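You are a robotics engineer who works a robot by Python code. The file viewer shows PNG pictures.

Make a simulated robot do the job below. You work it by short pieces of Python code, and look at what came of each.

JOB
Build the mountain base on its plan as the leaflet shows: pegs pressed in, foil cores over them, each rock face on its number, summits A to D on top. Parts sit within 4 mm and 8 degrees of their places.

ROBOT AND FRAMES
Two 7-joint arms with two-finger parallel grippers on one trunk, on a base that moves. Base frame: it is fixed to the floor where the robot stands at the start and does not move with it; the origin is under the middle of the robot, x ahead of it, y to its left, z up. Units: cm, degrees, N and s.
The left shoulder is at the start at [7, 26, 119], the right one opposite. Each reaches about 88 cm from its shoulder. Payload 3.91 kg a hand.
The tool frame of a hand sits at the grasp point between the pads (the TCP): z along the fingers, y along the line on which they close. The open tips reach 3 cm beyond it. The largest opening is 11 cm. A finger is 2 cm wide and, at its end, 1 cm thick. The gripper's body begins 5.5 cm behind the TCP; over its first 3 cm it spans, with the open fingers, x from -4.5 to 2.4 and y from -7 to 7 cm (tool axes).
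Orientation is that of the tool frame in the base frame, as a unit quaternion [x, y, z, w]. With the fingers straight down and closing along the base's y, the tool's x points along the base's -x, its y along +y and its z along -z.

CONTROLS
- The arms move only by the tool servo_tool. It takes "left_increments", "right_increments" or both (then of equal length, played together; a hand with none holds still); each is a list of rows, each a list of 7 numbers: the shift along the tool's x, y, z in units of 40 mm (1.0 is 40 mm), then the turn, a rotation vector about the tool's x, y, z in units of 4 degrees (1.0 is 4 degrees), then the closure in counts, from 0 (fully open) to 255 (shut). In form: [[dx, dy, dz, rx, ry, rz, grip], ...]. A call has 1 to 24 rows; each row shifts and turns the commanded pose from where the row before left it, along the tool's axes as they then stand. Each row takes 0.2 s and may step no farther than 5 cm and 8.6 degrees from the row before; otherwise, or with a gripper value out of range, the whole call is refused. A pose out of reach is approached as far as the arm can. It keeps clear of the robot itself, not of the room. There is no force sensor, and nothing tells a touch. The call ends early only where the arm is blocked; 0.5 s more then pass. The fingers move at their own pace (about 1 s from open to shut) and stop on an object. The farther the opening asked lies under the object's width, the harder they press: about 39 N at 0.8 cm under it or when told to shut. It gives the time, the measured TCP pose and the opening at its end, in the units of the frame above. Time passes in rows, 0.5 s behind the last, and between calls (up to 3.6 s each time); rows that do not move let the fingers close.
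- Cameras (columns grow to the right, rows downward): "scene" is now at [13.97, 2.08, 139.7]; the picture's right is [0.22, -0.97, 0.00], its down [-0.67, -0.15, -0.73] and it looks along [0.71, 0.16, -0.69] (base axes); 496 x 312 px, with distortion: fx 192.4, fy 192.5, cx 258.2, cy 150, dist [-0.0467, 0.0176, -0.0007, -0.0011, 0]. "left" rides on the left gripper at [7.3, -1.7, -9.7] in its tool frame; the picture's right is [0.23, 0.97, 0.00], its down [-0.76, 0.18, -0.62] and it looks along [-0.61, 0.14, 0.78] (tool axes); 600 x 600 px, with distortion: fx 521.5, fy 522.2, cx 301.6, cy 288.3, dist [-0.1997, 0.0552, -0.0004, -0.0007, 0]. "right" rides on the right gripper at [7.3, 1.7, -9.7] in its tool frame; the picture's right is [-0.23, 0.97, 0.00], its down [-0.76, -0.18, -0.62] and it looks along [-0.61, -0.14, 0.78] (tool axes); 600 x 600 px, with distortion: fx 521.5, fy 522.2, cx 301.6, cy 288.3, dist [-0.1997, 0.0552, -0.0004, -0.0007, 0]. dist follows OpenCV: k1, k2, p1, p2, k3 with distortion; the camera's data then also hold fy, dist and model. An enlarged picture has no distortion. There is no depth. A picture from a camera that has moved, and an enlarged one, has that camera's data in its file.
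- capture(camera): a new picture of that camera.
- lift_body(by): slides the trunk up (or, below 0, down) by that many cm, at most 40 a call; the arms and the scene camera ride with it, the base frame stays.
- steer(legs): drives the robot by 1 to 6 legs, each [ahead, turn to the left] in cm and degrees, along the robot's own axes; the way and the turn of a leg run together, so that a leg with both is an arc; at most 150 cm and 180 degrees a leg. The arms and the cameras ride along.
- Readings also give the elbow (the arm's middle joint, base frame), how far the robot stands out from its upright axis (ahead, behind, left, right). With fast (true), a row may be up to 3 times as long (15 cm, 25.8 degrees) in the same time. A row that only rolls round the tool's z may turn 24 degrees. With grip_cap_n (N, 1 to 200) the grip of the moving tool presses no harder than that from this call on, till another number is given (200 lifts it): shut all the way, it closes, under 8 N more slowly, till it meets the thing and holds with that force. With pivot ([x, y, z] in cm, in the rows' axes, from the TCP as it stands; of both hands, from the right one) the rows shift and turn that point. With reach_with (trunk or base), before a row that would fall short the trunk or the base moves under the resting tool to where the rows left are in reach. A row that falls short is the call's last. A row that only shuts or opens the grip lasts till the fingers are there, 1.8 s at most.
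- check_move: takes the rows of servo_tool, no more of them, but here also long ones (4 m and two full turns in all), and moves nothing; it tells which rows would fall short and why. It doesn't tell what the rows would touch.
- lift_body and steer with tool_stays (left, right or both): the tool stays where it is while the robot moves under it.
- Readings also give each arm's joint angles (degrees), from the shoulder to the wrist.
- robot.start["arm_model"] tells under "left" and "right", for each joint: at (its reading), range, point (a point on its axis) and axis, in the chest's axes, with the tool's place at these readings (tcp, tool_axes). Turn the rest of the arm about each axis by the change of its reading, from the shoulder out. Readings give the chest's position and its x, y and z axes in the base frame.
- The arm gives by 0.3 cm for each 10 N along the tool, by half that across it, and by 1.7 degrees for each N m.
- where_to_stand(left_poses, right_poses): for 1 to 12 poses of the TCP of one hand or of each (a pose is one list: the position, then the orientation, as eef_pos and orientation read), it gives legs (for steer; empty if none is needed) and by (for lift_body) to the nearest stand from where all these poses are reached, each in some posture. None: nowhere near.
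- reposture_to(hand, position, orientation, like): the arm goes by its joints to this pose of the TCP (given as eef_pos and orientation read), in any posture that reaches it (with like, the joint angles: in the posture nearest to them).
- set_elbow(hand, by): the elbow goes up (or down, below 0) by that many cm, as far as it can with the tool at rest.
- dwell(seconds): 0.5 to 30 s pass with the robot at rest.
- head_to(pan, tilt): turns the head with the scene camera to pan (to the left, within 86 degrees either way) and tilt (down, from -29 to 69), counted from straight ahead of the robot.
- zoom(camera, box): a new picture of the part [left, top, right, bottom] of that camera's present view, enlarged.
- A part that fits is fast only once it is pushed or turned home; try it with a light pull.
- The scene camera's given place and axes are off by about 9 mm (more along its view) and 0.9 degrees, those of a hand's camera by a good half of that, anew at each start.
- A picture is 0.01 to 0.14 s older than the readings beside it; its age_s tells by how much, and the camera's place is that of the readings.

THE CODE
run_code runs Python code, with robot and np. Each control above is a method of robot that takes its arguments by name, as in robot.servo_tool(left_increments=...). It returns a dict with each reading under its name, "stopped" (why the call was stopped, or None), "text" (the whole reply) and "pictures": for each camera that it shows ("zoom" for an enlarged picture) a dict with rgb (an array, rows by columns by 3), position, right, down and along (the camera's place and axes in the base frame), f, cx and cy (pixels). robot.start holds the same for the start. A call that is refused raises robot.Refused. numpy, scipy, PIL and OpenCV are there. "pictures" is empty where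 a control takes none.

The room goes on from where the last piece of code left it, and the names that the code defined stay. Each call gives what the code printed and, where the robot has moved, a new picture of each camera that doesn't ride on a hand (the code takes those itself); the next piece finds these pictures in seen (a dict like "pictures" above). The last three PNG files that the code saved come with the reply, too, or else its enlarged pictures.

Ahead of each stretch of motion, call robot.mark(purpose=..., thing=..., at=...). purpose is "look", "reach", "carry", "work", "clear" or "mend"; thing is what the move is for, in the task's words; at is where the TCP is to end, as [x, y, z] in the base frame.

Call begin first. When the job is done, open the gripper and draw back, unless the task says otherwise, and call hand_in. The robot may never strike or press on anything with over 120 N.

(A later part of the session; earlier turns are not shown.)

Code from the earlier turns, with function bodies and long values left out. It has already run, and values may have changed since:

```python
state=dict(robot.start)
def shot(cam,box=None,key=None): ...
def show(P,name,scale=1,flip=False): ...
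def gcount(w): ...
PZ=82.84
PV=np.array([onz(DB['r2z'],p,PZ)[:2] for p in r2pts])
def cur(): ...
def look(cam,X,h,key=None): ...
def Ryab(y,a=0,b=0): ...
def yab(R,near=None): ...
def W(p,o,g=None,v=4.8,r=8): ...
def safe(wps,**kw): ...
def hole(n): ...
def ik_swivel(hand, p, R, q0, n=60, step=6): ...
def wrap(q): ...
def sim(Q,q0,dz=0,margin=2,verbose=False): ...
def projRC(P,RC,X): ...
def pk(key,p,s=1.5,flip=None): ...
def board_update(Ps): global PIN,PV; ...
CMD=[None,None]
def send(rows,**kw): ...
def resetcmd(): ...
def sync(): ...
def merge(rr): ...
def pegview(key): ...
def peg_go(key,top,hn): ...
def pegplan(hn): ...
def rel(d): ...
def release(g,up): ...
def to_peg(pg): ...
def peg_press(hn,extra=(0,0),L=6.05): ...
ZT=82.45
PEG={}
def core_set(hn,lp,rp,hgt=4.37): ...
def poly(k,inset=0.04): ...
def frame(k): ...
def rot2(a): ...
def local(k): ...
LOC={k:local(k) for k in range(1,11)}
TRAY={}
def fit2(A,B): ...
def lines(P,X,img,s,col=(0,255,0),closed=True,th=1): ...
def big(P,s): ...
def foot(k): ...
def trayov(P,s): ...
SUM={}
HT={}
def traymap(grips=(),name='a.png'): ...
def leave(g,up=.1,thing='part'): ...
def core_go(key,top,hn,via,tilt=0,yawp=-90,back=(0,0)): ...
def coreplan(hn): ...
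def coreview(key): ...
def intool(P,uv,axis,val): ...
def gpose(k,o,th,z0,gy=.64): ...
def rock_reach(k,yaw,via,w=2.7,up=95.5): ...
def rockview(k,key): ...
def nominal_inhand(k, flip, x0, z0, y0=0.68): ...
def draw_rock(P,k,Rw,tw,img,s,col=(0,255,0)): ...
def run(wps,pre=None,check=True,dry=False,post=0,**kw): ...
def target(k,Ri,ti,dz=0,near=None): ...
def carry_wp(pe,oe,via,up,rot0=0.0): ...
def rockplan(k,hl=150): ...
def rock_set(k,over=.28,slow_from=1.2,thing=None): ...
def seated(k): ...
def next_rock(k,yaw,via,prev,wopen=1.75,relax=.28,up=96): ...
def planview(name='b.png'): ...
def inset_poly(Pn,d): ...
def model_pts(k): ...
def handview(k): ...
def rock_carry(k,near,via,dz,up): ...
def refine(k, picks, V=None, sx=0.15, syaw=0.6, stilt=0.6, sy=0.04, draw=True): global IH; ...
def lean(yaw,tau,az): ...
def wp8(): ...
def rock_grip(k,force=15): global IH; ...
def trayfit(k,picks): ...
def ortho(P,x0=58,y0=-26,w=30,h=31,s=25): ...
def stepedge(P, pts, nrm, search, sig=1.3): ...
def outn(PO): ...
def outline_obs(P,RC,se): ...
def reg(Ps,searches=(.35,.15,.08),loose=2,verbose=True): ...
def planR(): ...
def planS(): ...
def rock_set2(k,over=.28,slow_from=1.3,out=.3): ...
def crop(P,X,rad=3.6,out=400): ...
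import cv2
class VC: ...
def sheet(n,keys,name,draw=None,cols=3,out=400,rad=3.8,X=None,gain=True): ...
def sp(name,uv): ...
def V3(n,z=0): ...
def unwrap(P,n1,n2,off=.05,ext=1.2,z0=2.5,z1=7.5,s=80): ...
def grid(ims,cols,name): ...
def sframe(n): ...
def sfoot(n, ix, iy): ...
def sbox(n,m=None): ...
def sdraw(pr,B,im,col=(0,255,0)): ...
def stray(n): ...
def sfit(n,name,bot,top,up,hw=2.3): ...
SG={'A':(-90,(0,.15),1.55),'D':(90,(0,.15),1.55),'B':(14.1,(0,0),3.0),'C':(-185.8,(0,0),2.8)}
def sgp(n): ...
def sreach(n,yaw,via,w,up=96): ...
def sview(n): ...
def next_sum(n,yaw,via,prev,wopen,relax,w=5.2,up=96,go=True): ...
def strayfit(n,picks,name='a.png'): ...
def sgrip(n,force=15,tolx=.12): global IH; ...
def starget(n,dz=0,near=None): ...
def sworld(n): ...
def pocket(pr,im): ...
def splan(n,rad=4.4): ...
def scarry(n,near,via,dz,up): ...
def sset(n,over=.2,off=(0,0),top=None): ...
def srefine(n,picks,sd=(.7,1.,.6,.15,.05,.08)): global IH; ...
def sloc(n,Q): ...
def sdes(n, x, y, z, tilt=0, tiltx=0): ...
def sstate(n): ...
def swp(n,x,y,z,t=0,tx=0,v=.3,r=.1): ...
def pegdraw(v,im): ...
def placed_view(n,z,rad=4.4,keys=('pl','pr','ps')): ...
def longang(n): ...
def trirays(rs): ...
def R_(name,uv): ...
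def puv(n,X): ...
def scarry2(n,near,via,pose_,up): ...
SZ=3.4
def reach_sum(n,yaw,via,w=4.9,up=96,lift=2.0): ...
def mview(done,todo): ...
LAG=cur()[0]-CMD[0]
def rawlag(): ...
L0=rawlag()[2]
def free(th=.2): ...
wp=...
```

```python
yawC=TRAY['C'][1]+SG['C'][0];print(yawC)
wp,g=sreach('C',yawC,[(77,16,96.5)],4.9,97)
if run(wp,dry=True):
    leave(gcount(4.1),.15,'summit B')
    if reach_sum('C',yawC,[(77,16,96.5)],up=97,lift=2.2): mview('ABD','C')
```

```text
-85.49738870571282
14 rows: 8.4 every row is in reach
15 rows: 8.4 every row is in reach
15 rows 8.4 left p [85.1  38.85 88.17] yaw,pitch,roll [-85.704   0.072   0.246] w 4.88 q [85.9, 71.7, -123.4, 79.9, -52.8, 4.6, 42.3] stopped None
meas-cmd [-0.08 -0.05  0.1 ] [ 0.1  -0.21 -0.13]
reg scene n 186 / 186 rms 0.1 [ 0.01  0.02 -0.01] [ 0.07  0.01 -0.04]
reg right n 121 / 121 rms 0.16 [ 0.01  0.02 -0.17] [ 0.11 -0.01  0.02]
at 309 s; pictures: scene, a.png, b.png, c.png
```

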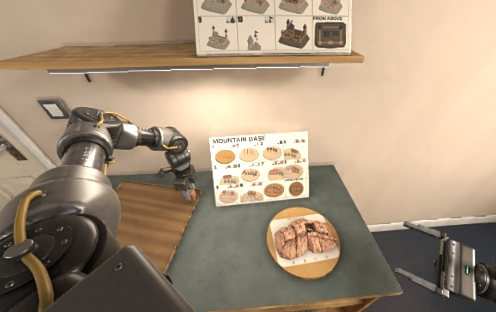

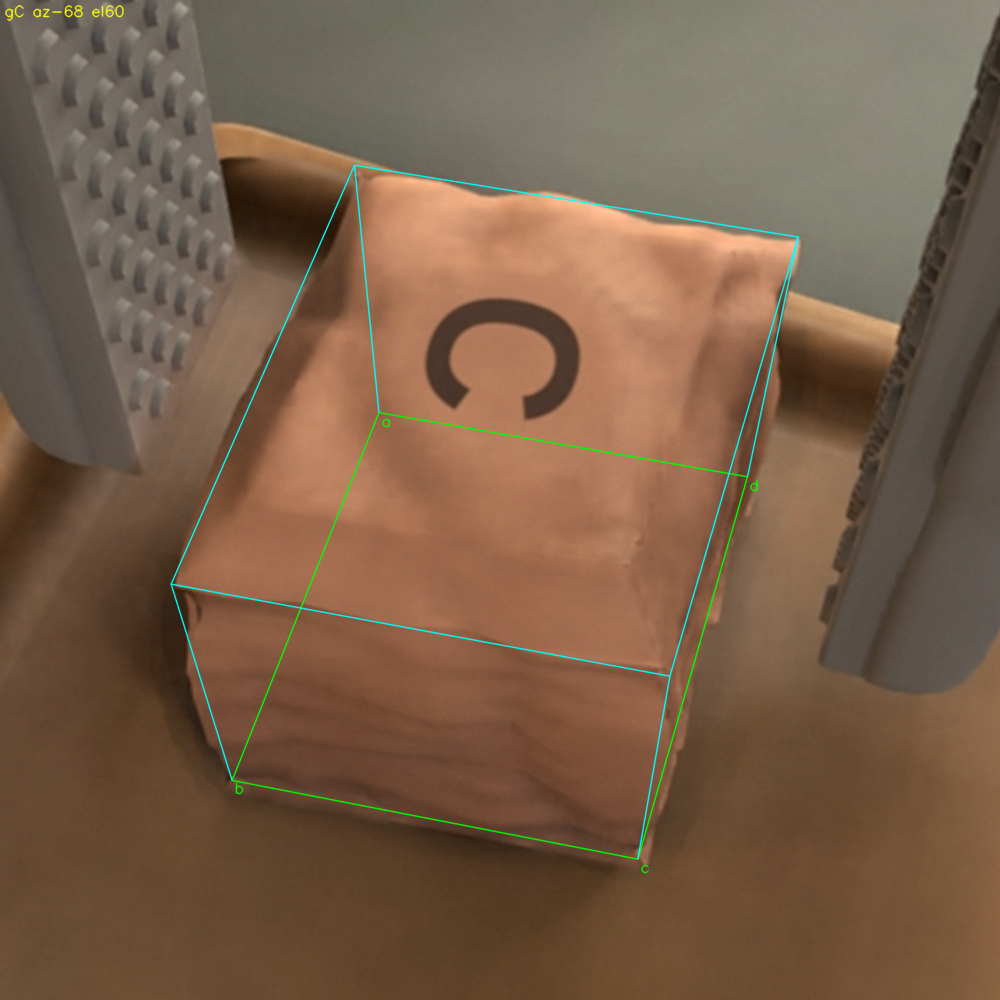

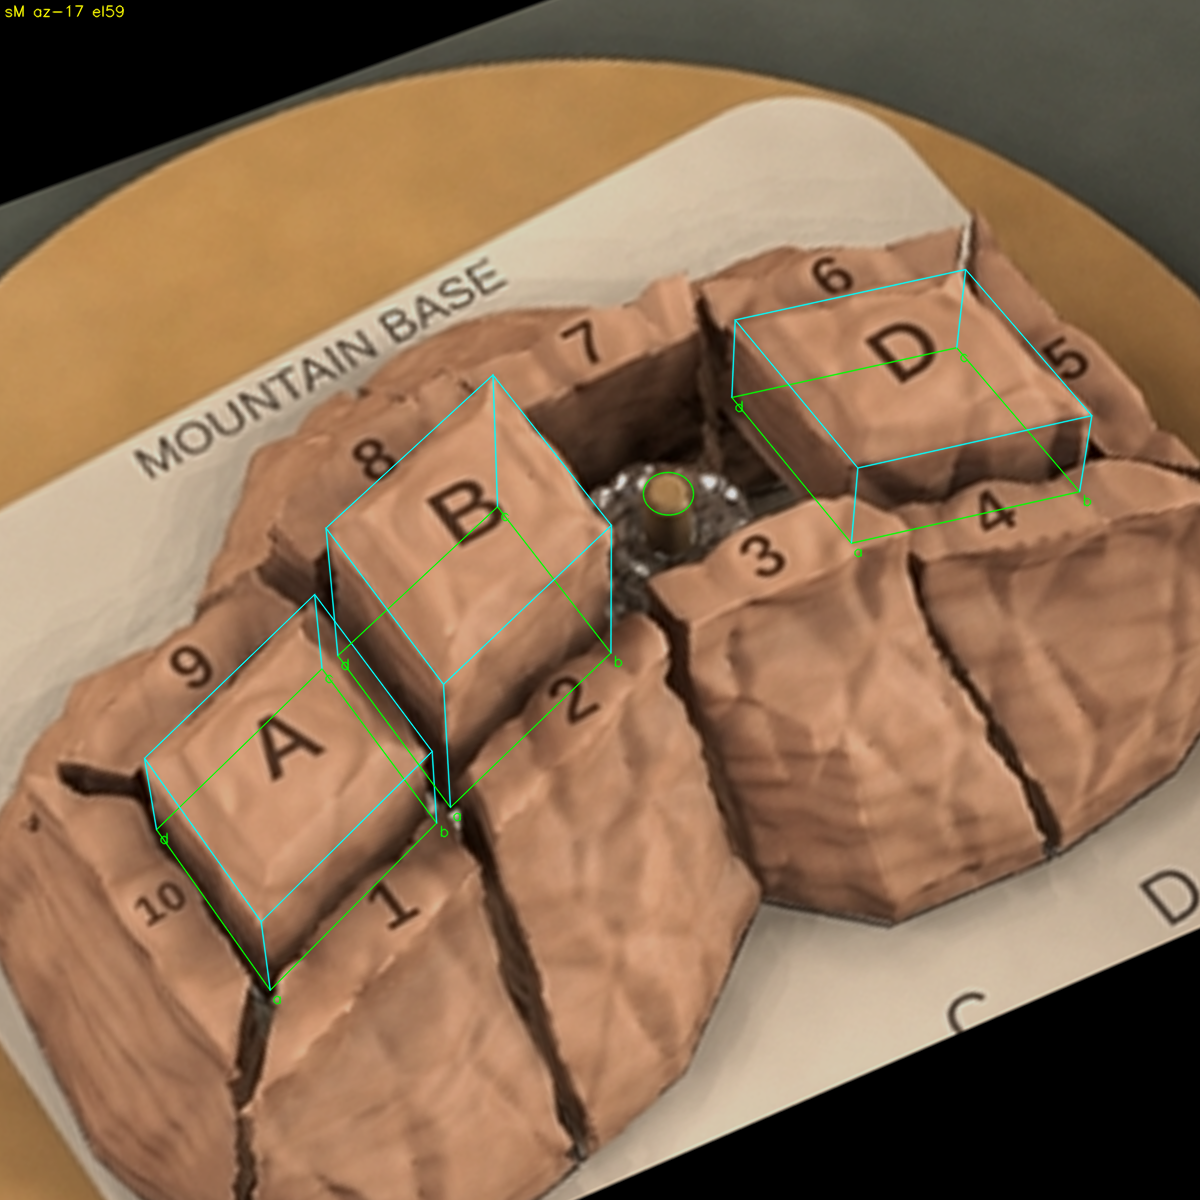

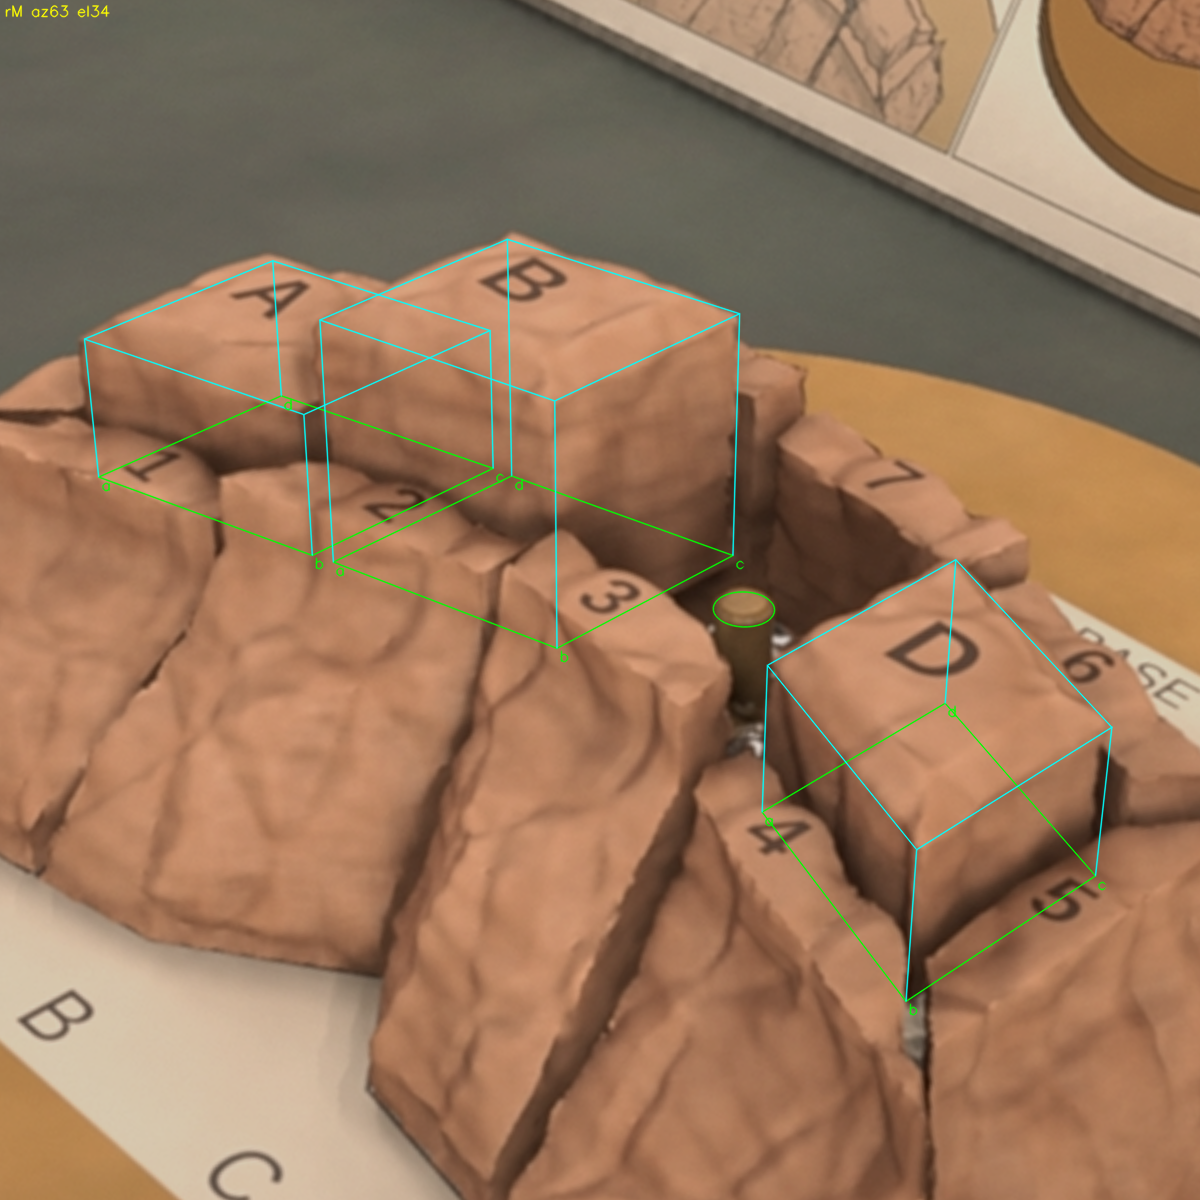

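```python
strayfit('C',[('b',(232,783)),('c',(644,860)),('B',(175,586)),('C',(672,676)),('A',(356,168)),('D',(799,240))])
sgrip('C',tolx=.3)
pe,Rt=sdes('C',.08,.1,8.3,-4);oe=yab(Rt,-259);o0=yab(CMD[1]);p0=CMD[0].copy()
wp=[W(np.r_[p0[:2],93.5],o0,r=2.5),W([78,16,98.5],o0+(oe-o0)*.45,r=18),W(np.r_[pe[:2],pe[2]+1.4],oe,r=1.2),W(pe,oe,v=1.6)]
if run(wp,dry=True):
    robot.mark(purpose='carry',thing='summit C',at=sdes('C',0,0,SZ)[0].tolist());run(wp);sync();splan('C');sstate('C')
```

```text
C moved [-0.02  0.01  0.18] [ 0.02 -0.   -0.03  0.   -0.01  0.01  0.01  0.01 -0.   -0.01  0.01 -0.02]
offset tool [0.05 0.06 0.1 ] yaw 0.3
left p [84.98 38.97 88.18] yaw,pitch,roll [-85.704   0.072   0.246] w 3.47 q [85.9, 71.7, -123.4, 79.9, -52.9, 4.6, 42.3] stopped None
ti [0.05 0.   5.73]
23 rows: 8.4 every row is in reach
23 rows 8.4 left p [ 72.95 -12.32  97.86] yaw,pitch,roll [100.54    0.284  -3.96 ] w 3.47 q [98.8, 10.3, -120.7, 93.5, -62.3, 3.3, -59.1] stopped None
meas-cmd [-0.04  0.    0.05] [-0.29 -0.13 -0.18]
reg left n 208 / 208 rms 0.25 [0.02 0.04 0.03] [-0.02 -0.06 -0.01]
reg right n 111 / 111 rms 0.16 [ 0.   -0.04 -0.11] [-0.01  0.02 -0.02]
reg scene n 163 / 163 rms 0.1 [ 0.01  0.02 -0.01] [ 0.07  0.01 -0.03]
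summit - place [ 0.07 -0.14  4.94] rot [ 0.48 -4.02 -0.14] lag [-0.04 -0.05 -0.01]
state x,y,z [0.15 0.04 8.34] tilt -4.0 tiltx -0.3 yaw -0.1
at 316 s; pictures: scene, a.png, b.png, c.png
```

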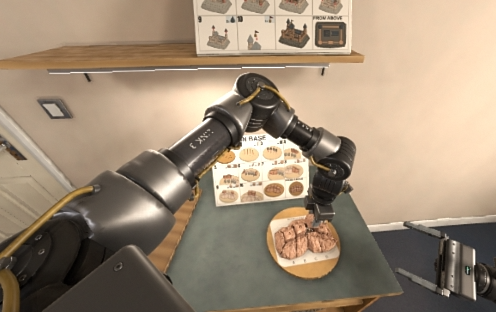

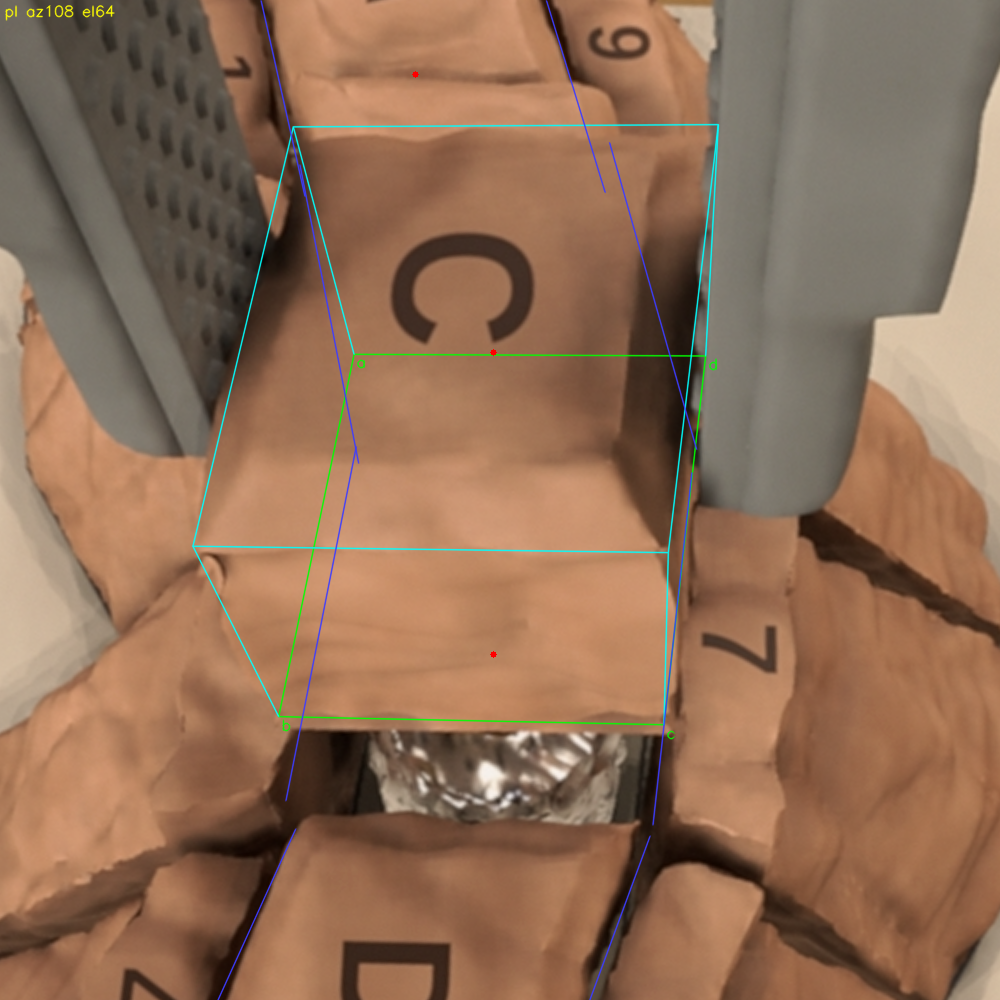

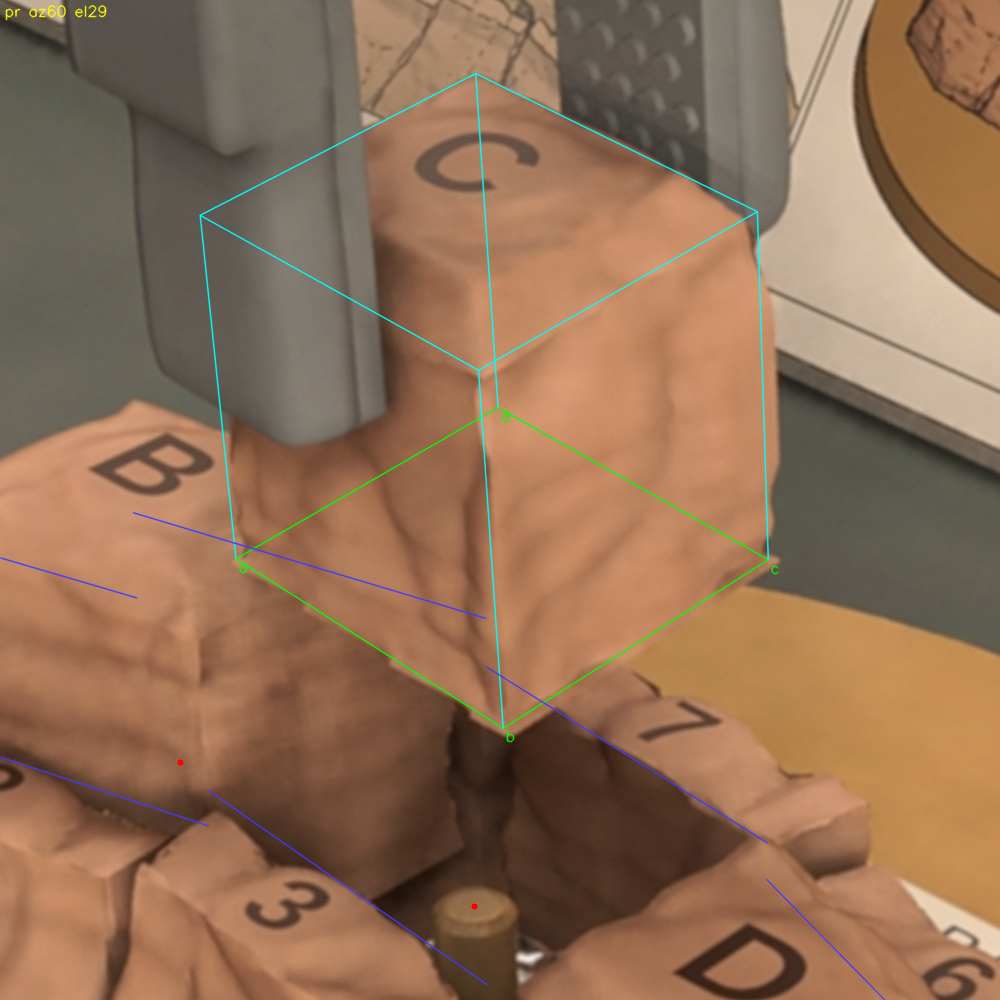

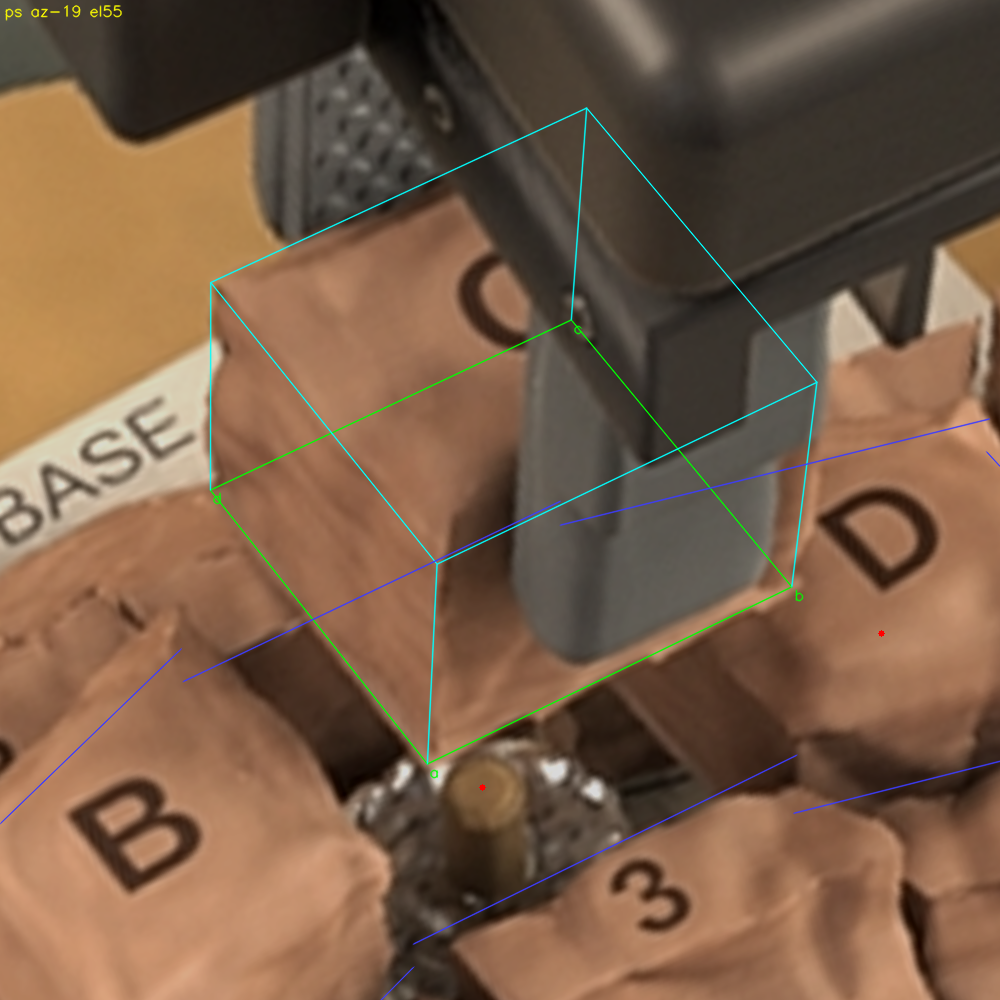

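```python
srefine('C',[('b','a.png',(279,723)),('c','a.png',(669,729)),('B','a.png',(196,550)),('C','a.png',(667,554)),('A','a.png',(295,131)),('D','a.png',(716,130)),
 ('a','b.png',(236,561)),('b','b.png',(505,731)),('c','b.png',(772,561)),('B','b.png',(481,376)),('C','b.png',(755,217)),('D','b.png',(475,76)),
 ('a','c.png',(429,765)),('b','c.png',(795,588)),('d','c.png',(210,492)),('D','c.png',(212,286)),('A','c.png',(440,566))],sd=(.7,1.,.6,.15,.08,.08))
sstate('C');LAG=cur()[0]-CMD[0];print(LAG);L0=rawlag()[2]
wp=[swp('C',.12,.12,7.0,-6,v=.5,r=.1),swp('C',-.03,.14,6.35,-7,v=.35,r=.05),swp('C',-.03,.14,5.82,-7,v=.3,r=.03),swp('C',-.06,-.13,5.74,-6,v=.16,r=.03),swp('C',-.08,-.13,5.22,0,v=.2)]
if run(wp,dry=True):
    robot.mark(purpose='carry',thing='summit C',at=sdes('C',0,0,SZ)[0].tolist());run(wp)
    if free():
        run([swp('C',-.09,-.06,4.75,0,v=.3),swp('C',-.09,-.06,4.17,0,v=.25)])
        if free(): run([swp('C',-.04,0,SZ+.2,0,v=.3),swp('C',-.04,0,SZ-.15,0,v=.2)]);free()
    splan('C');sstate('C')
```

```text
refine rot [ 0.11  0.06 -0.14] shift [0.02 0.   0.04] res [ 0.01 -0.02 -0.04 -0.01 -0.02 -0.    0.01  0.01 -0.02  0.    0.   -0.02  0.01  0.02  0.01  0.01 -0.02  0.01 -0.01 -0.01  0.03 -0.02  0.01  0.01 -0.   -0.
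 -0.02 -0.01  0.01 -0.01 -0.   -0.02 -0.01 -0.  ]
state x,y,z [0.17 0.05 8.31] tilt -4.1 tiltx -0.3 yaw -0.0
[-0.043 -0.051 -0.008]
12 rows: 8.4 every row is in reach
12 rows 8.4 left p [ 73.28 -12.04  94.74] yaw,pitch,roll [100.712  -0.015   0.161] w 3.47 q [94.9, 11.2, -121.4, 89.0, -59.6, 5.5, -63.7] stopped None
  load lag -0.05
4 rows 8.4 left p [ 73.26 -12.07  93.7 ] yaw,pitch,roll [100.712   0.073   0.088] w 3.47 q [93.8, 11.0, -121.8, 88.0, -58.9, 4.9, -64.3] stopped None
  load lag -0.04
4 rows 8.4 left p [ 73.41 -12.    92.91] yaw,pitch,roll [100.712   0.073   0.088] w 3.47 q [92.9, 10.7, -122.2, 87.1, -58.4, 4.5, -64.8] stopped None
  load lag 0.09
reg left n 199 / 199 rms 0.24 [ 0.11  0.07 -0.03] [-0.   -0.1   0.04]
reg right n 121 / 121 rms 0.16 [-0.03 -0.01 -0.04] [-0.02  0.03 -0.01]
reg scene n 155 / 155 rms 0.1 [ 0.01  0.02 -0.01] [ 0.06  0.01 -0.03]
summit - place [-0.06 -0.   -0.04] rot [ 0.   -0.01  0.02] lag [-0.1  -0.09  0.1 ]
state x,y,z [-0.01 -0.06  3.36] tilt -0.0 tiltx -0.0 yaw 0.0
at 321 s; pictures: scene, a.png, b.png, c.png
```

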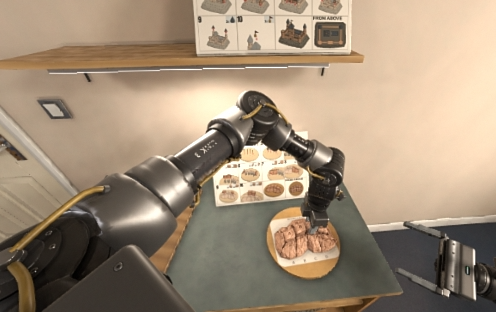

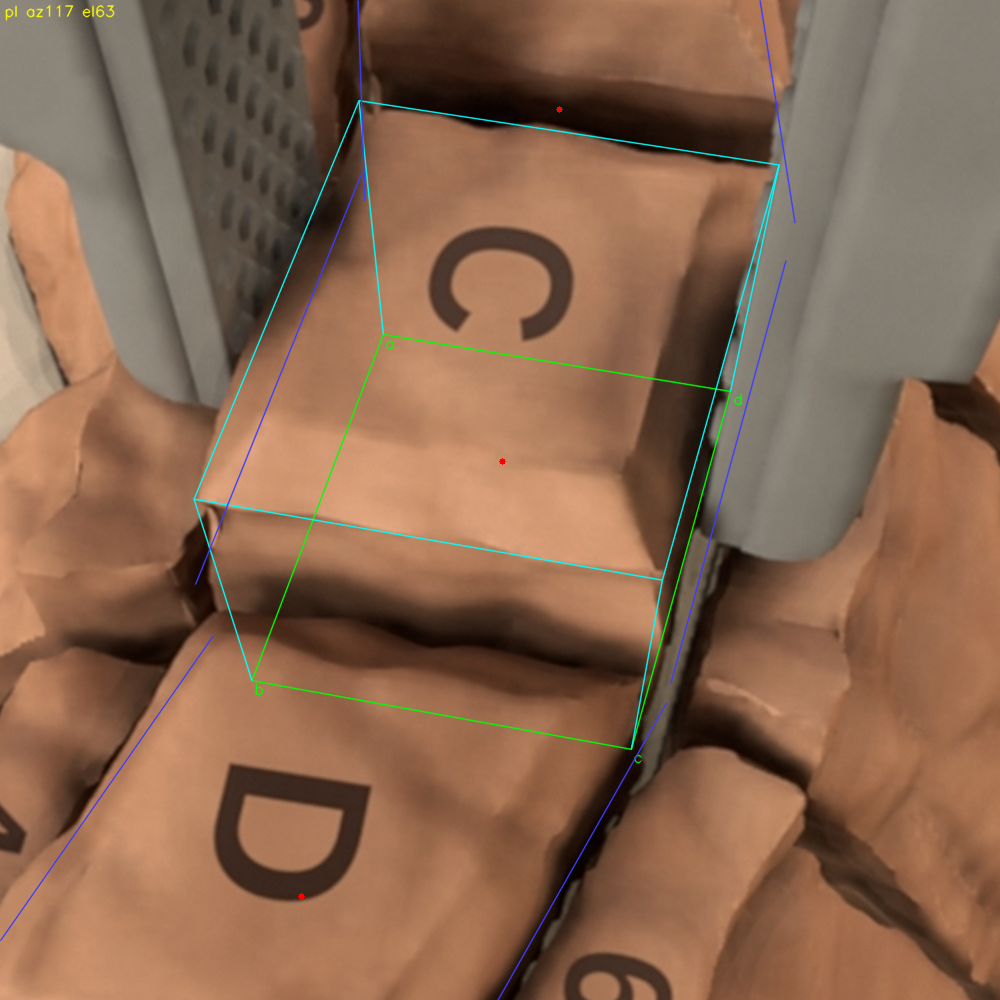

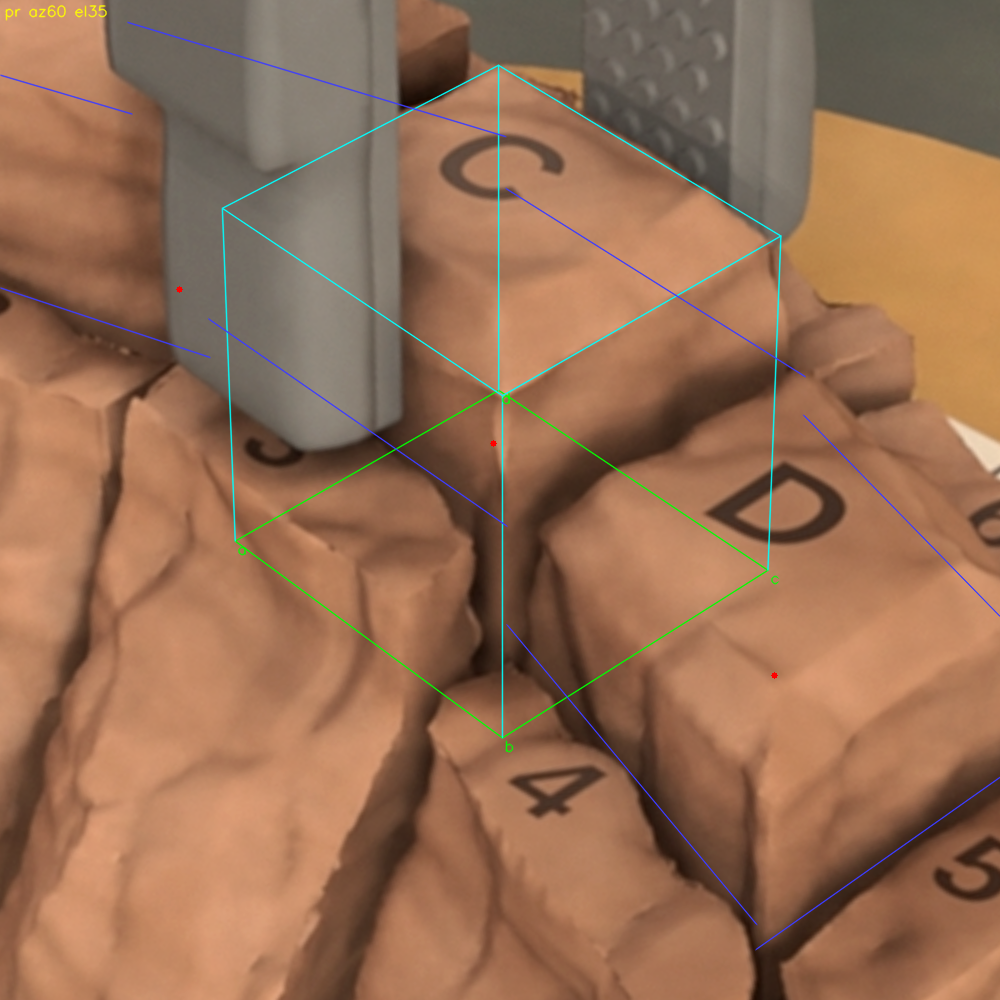

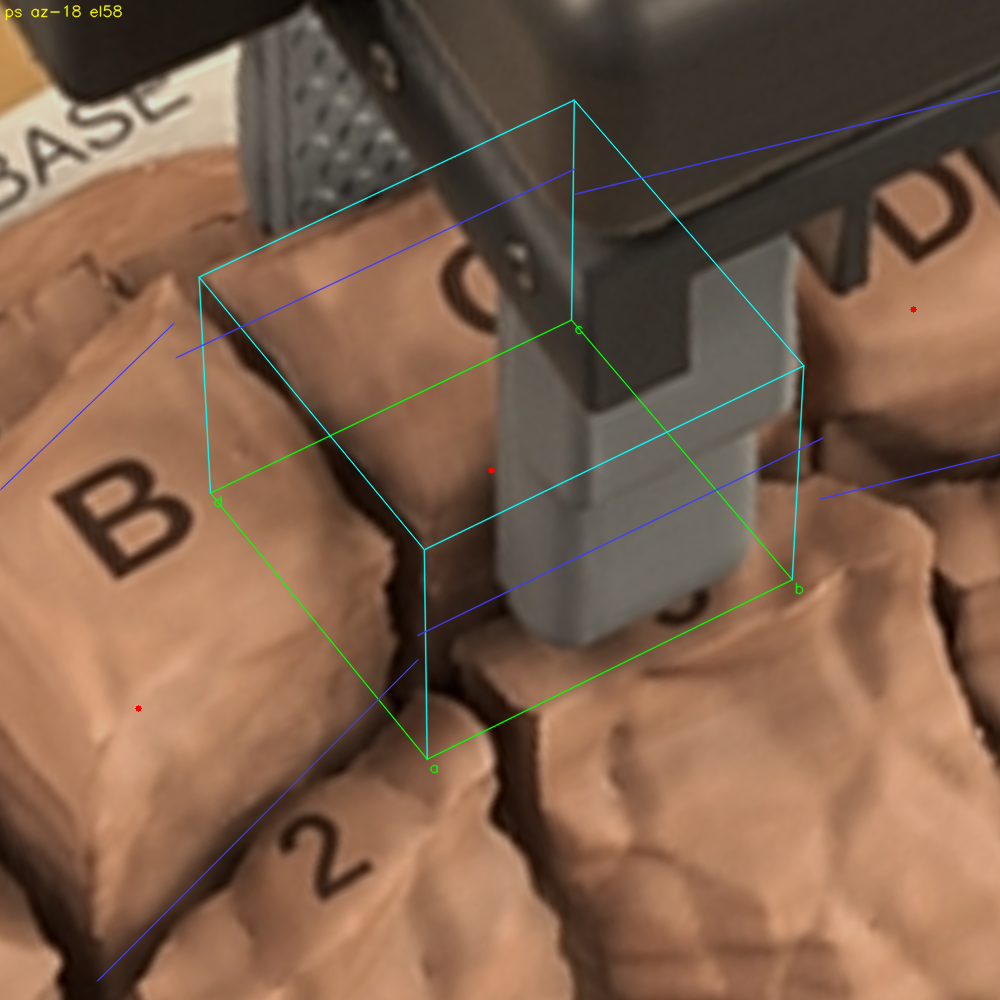

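```python
o0=yab(CMD[1]);pe=np.array([74.5,-14.5,104.5])
wp=[W(rel([0,0,2.5]),o0,v=1.5,r=.6),W(pe,o0,g=0,v=3.5)]
if run(wp,dry=True):
    robot.mark(purpose='clear',thing='summit C',at=pe.tolist());release(gcount(4.1),.1)
    run([W(rel([0,0,2.5]),o0,v=1.5,r=.6),W(pe,o0,g=0,v=3.5)],post=1)
    c=np.r_[PV.mean(0),PZ+2.5]
    reg([shot('left',[0,0,330,330]),shot('left',[270,0,600,330]),shot('left')]);look('left',c,235,'fL')
    reg(planS());reg(planR());look('scene',c,32,'fS');look('right',c,150,'fR')
    def dr(v,im):
        for n in 'ABCD':
            o,th=sframe(n);q=v.proj(np.c_[sbox(n)[4:,:2]@rot2(th).T+o,sbox(n)[4:,2]+PZ+SZ]);cv2.polylines(im,[(q*16).astype(np.int32)],True,(0,255,255),1,cv2.LINE_AA,4)
        for k in range(1,11):
            q=poly(k);q=v.proj(np.array([np.r_[q[n],PZ] for n in 'cmd']));cv2.polylines(im,[(q*16).astype(np.int32)],False,(0,255,0),1,cv2.LINE_AA,4)
    sheet('A',['fL'],'a.png',dr,1,1400,13,c);sheet('A',['fS'],'b.png',dr,1,1400,13,c);sheet('A',['fR'],'c.png',dr,1,1400,11,c)
```

```text
5 rows: 8.4 every row is in reach
6 rows 8.4 left p [ 74.55 -14.55 104.39] yaw,pitch,roll [100.712   0.073   0.088] w 10.98 q [105.2, 9.4, -118.8, 87.7, -64.1, 16.0, -63.4] stopped None
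reg left n 263 / 263 rms 0.27 [ 0.05  0.08 -0.02] [-0.1   0.04  0.11]
reg scene n 183 / 183 rms 0.1 [ 0.01  0.02 -0.01] [ 0.05  0.01 -0.03]
reg right n 114 / 114 rms 0.15 [-0.02 -0.01 -0.04] [-0.03  0.02 -0.01]
at 323 s; pictures: scene, a.png, b.png, c.png
```

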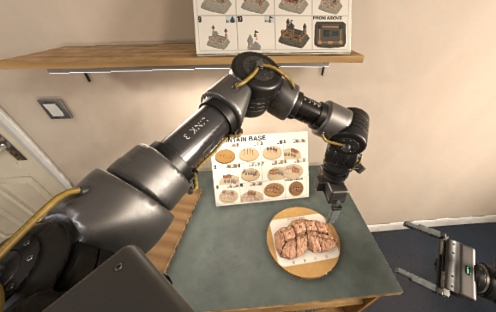

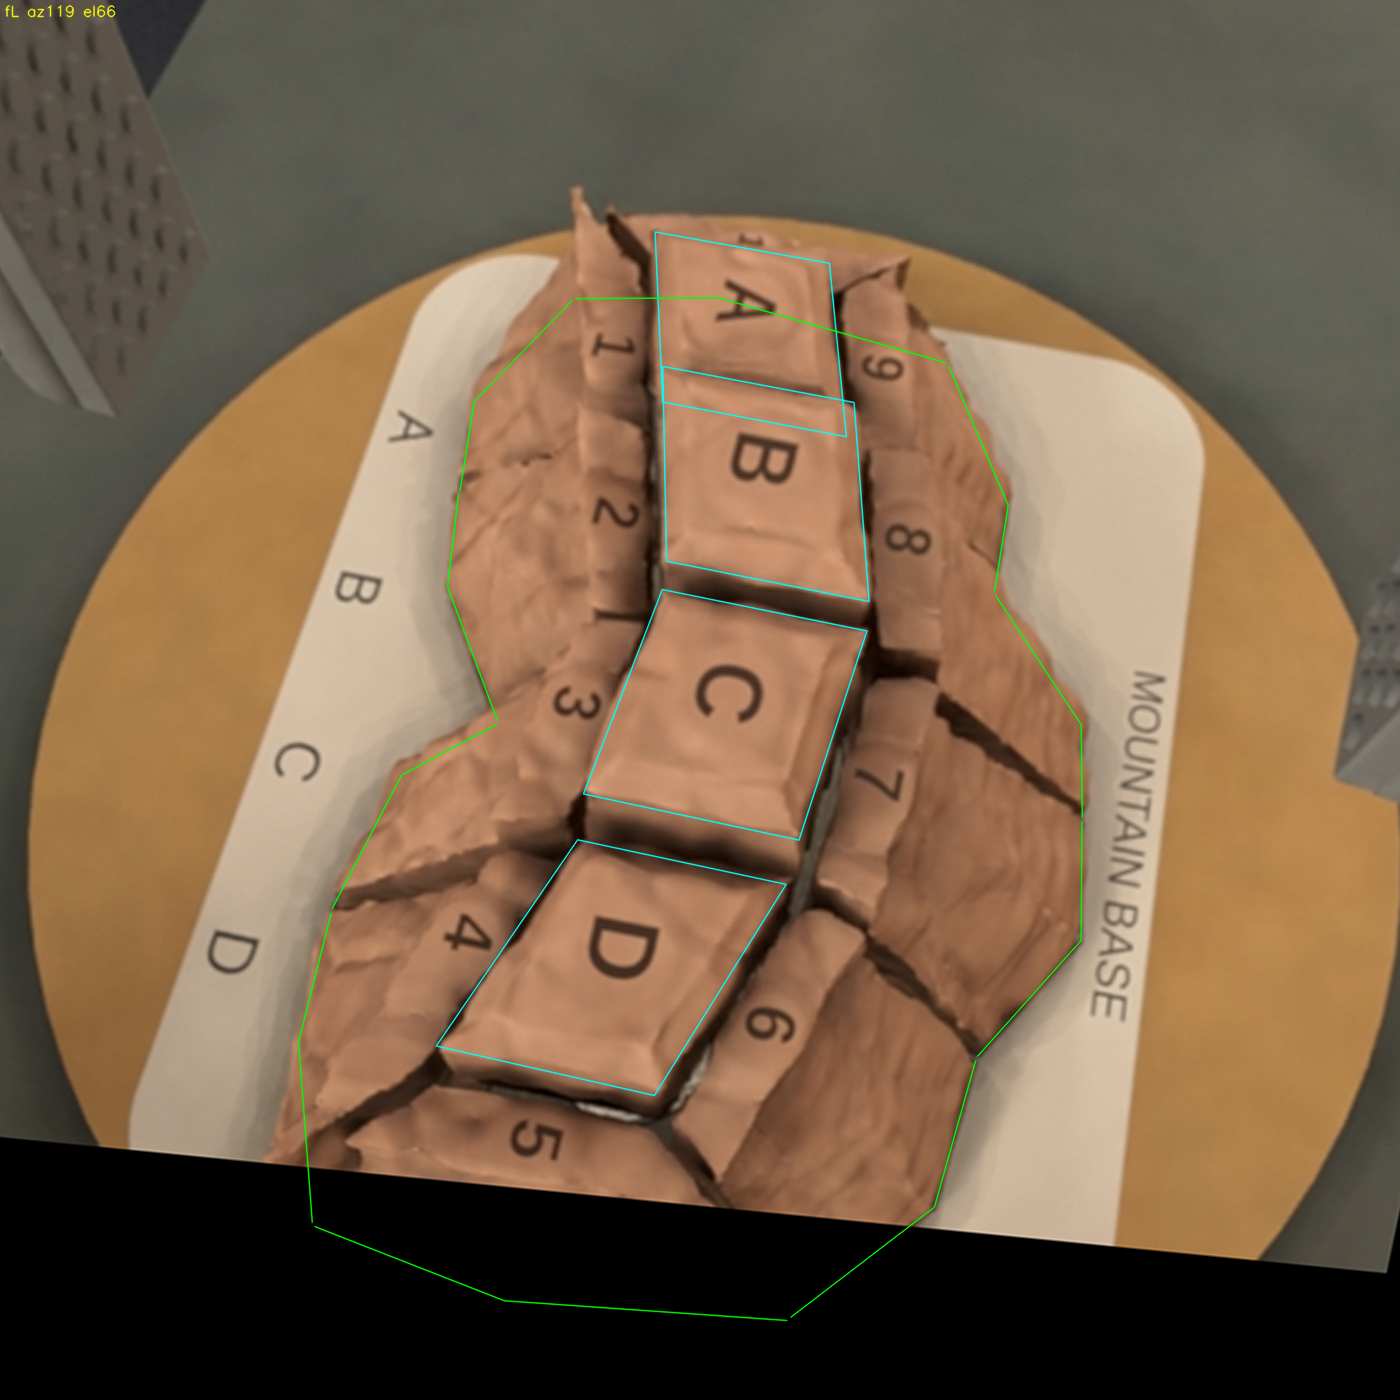

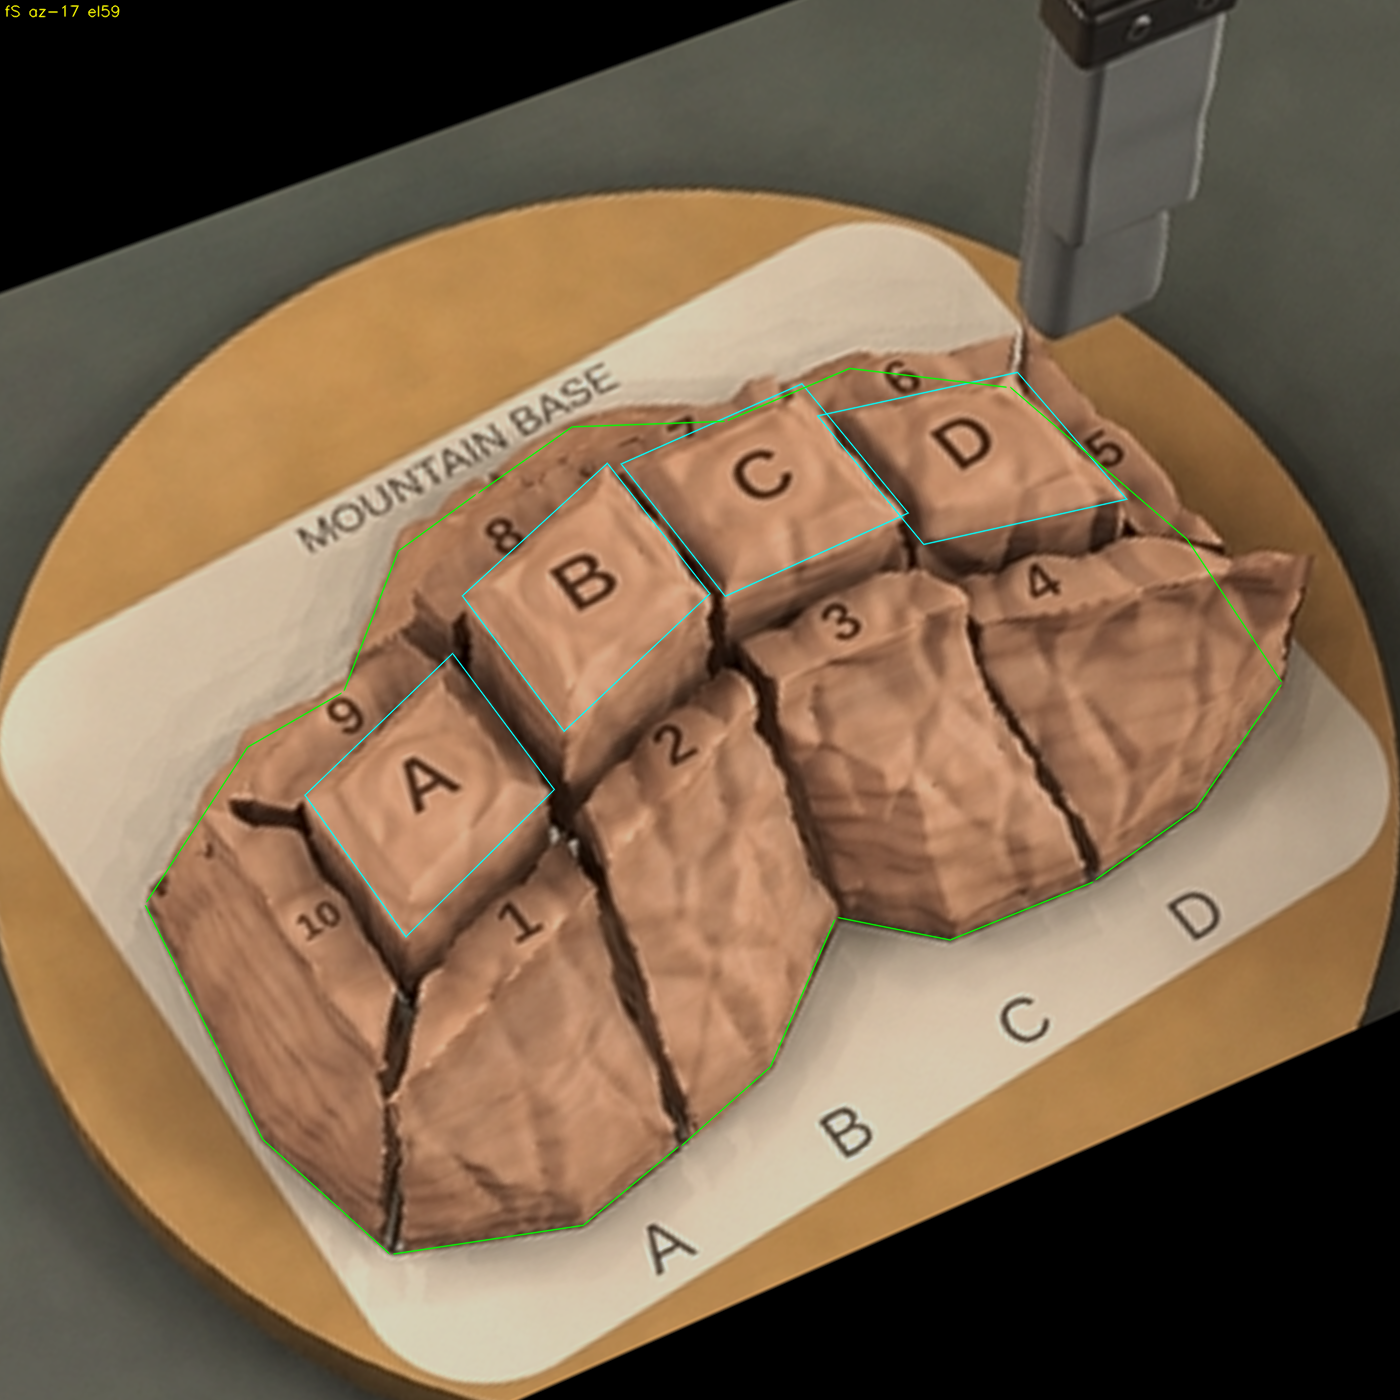

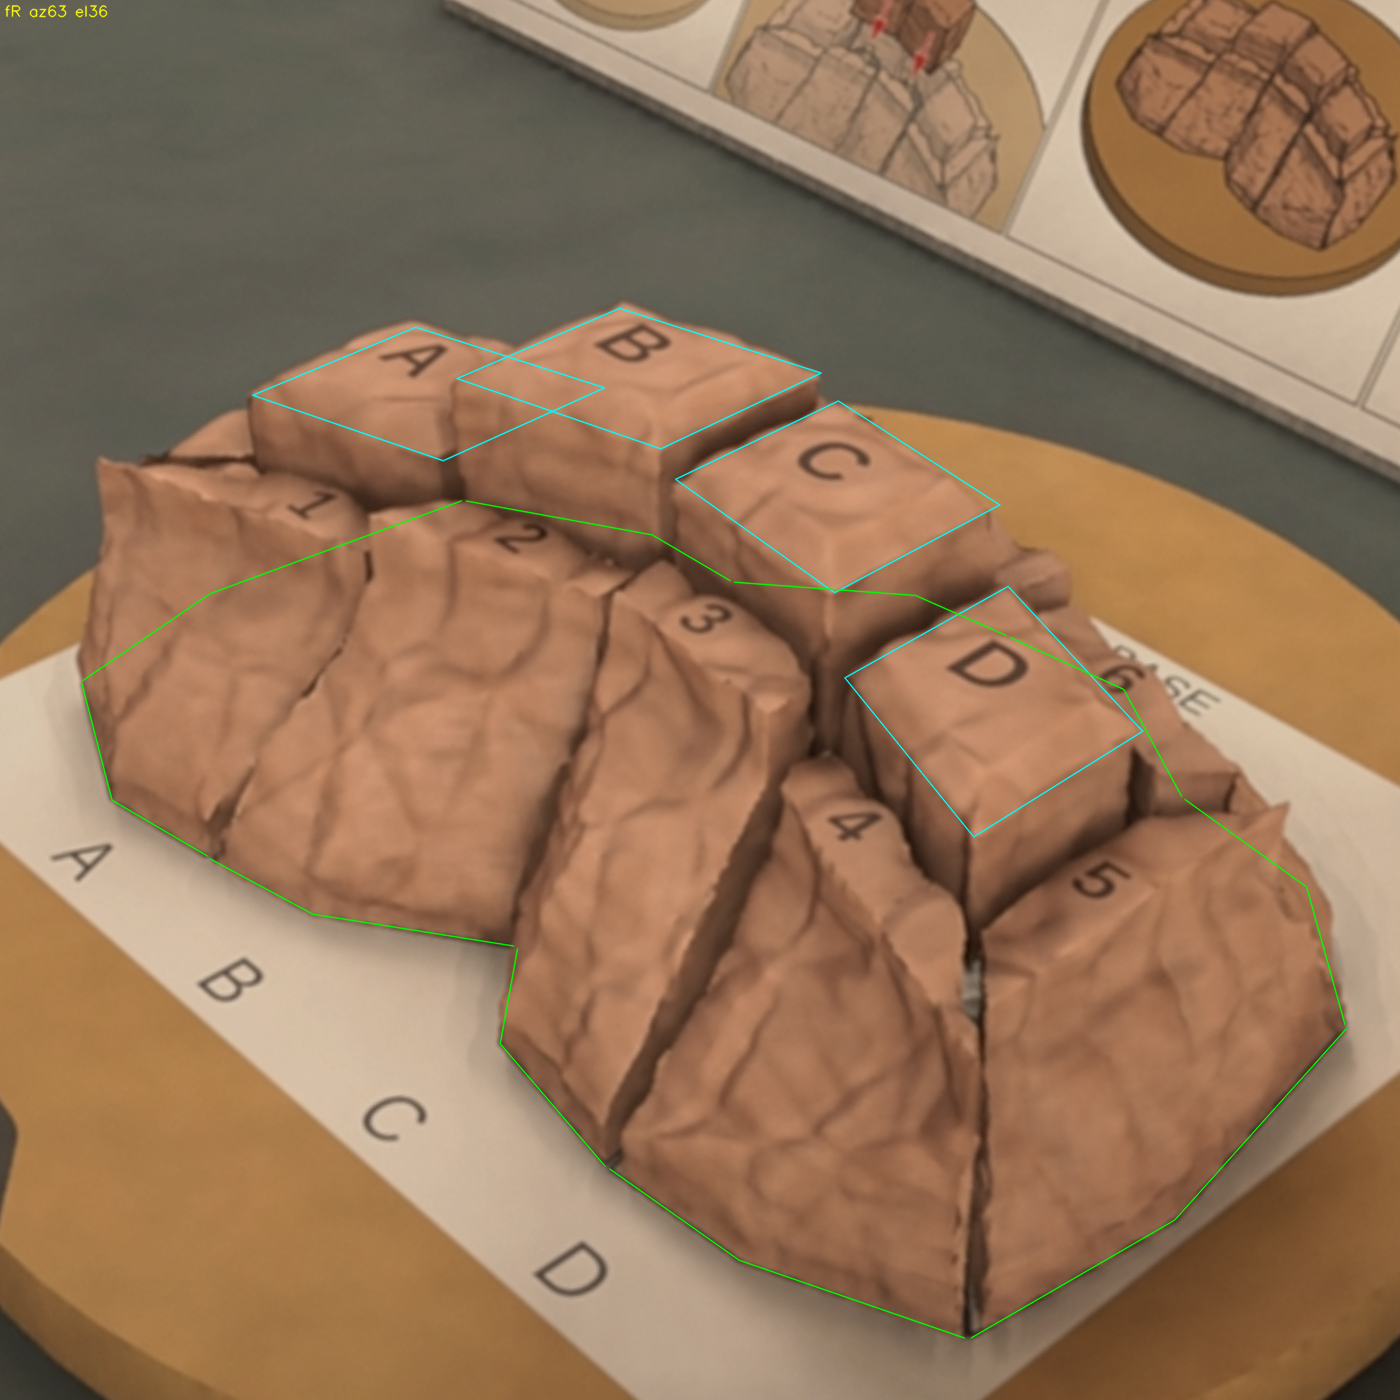

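```python
La={1:(614,348),2:(616,513),3:(577,703),4:(467,932),5:(536,1140),6:(770,1025),7:(880,782),8:(908,540),9:(882,368),'A':(747,301),'B':(763,458),'C':(729,694),'D':(623,948)}
Lb={10:(318,920),1:(519,922),2:(675,743),3:(841,622),4:(1043,582),5:(1104,449),6:(903,378),9:(345,715),8:(502,533),'A':(428,783),'B':(584,581),'C':(762,474),'D':(962,442)}
Lc={1:(315,503),2:(521,537),3:(705,618),4:(853,825),5:(1100,880),'A':(415,358),'B':(633,343),'C':(833,461),'D':(988,665)}
for k in list(range(1,11))+list('ABCD'):
    rs=[R_(f,L[k]) for f,L in (('a.png',La),('b.png',Lb),('c.png',Lc)) if k in L]
    if isinstance(k,int): o,th=frame(k);nom=o+rot2(th)@[LOC[k]['pin'][0],.65];h=HT[k]
    else: nom=sframe(k)[0];h=SZ+SUM[k][2]-ZT
    if len(rs)>1: X,e=trirays(rs)
    else: C,d=rs[0];X=C+d*(PZ+h-C[2])/d[2];e=None
    print(k,'off mm',((X[:2]-nom)*10).round(1),'height',round(X[2]-PZ,2),'expected',round(h,2),e)
print(state['left_gripper_width'],state['right_gripper_width'],state['left_eef_pos'],state['right_eef_pos'])
show(shot('scene'),'a.png',2)
```

```text
1 off mm [-0.3 -0.4] height 4.69 expected 4.79 [0.02, 0.04, 0.03]
2 off mm [-0.4 -0.4] height 5.52 expected 5.76 [0.02, 0.02, 0.02]
3 off mm [-0.5 -0.2] height 5.8 expected 5.84 [0.02, 0.01, 0.01]
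4 off mm [-0.4 -0.7] height 4.82 expected 4.85 [0.03, 0.02, 0.02]
5 off mm [0.9 0.4] height 4.5 expected 4.61 [0.01, 0.0, 0.01]
6 off mm [ 0.6 -0.1] height 4.97 expected 5.04 [0.02, 0.02]
7 off mm [ 1.1 -1.1] height 5.78 expected 5.78 None
8 off mm [ 1.  -0.1] height 6.03 expected 6.01 [0.02, 0.02]
9 off mm [0.5 0.4] height 4.99 expected 5.06 [0.0, 0.0]
10 off mm [0.1 0.3] height 4.61 expected 4.61 None
A off mm [-1.4  0.8] height 6.32 expected 6.37 [0.07, 0.06, 0.03]
B off mm [-0.5  0.5] height 7.81 expected 7.86 [0.02, 0.02, 0.01]
C off mm [-0.3  0.5] height 7.39 expected 7.46 [0.01, 0.01, 0.01]
D off mm [0.6 1.9] height 6.17 expected 6.2 [0.04, 0.01, 0.03]
10.98 11.01 [74.55, -14.55, 104.39] [61.08, -35.06, 104.3]
at 323 s; pictures: a.png
```

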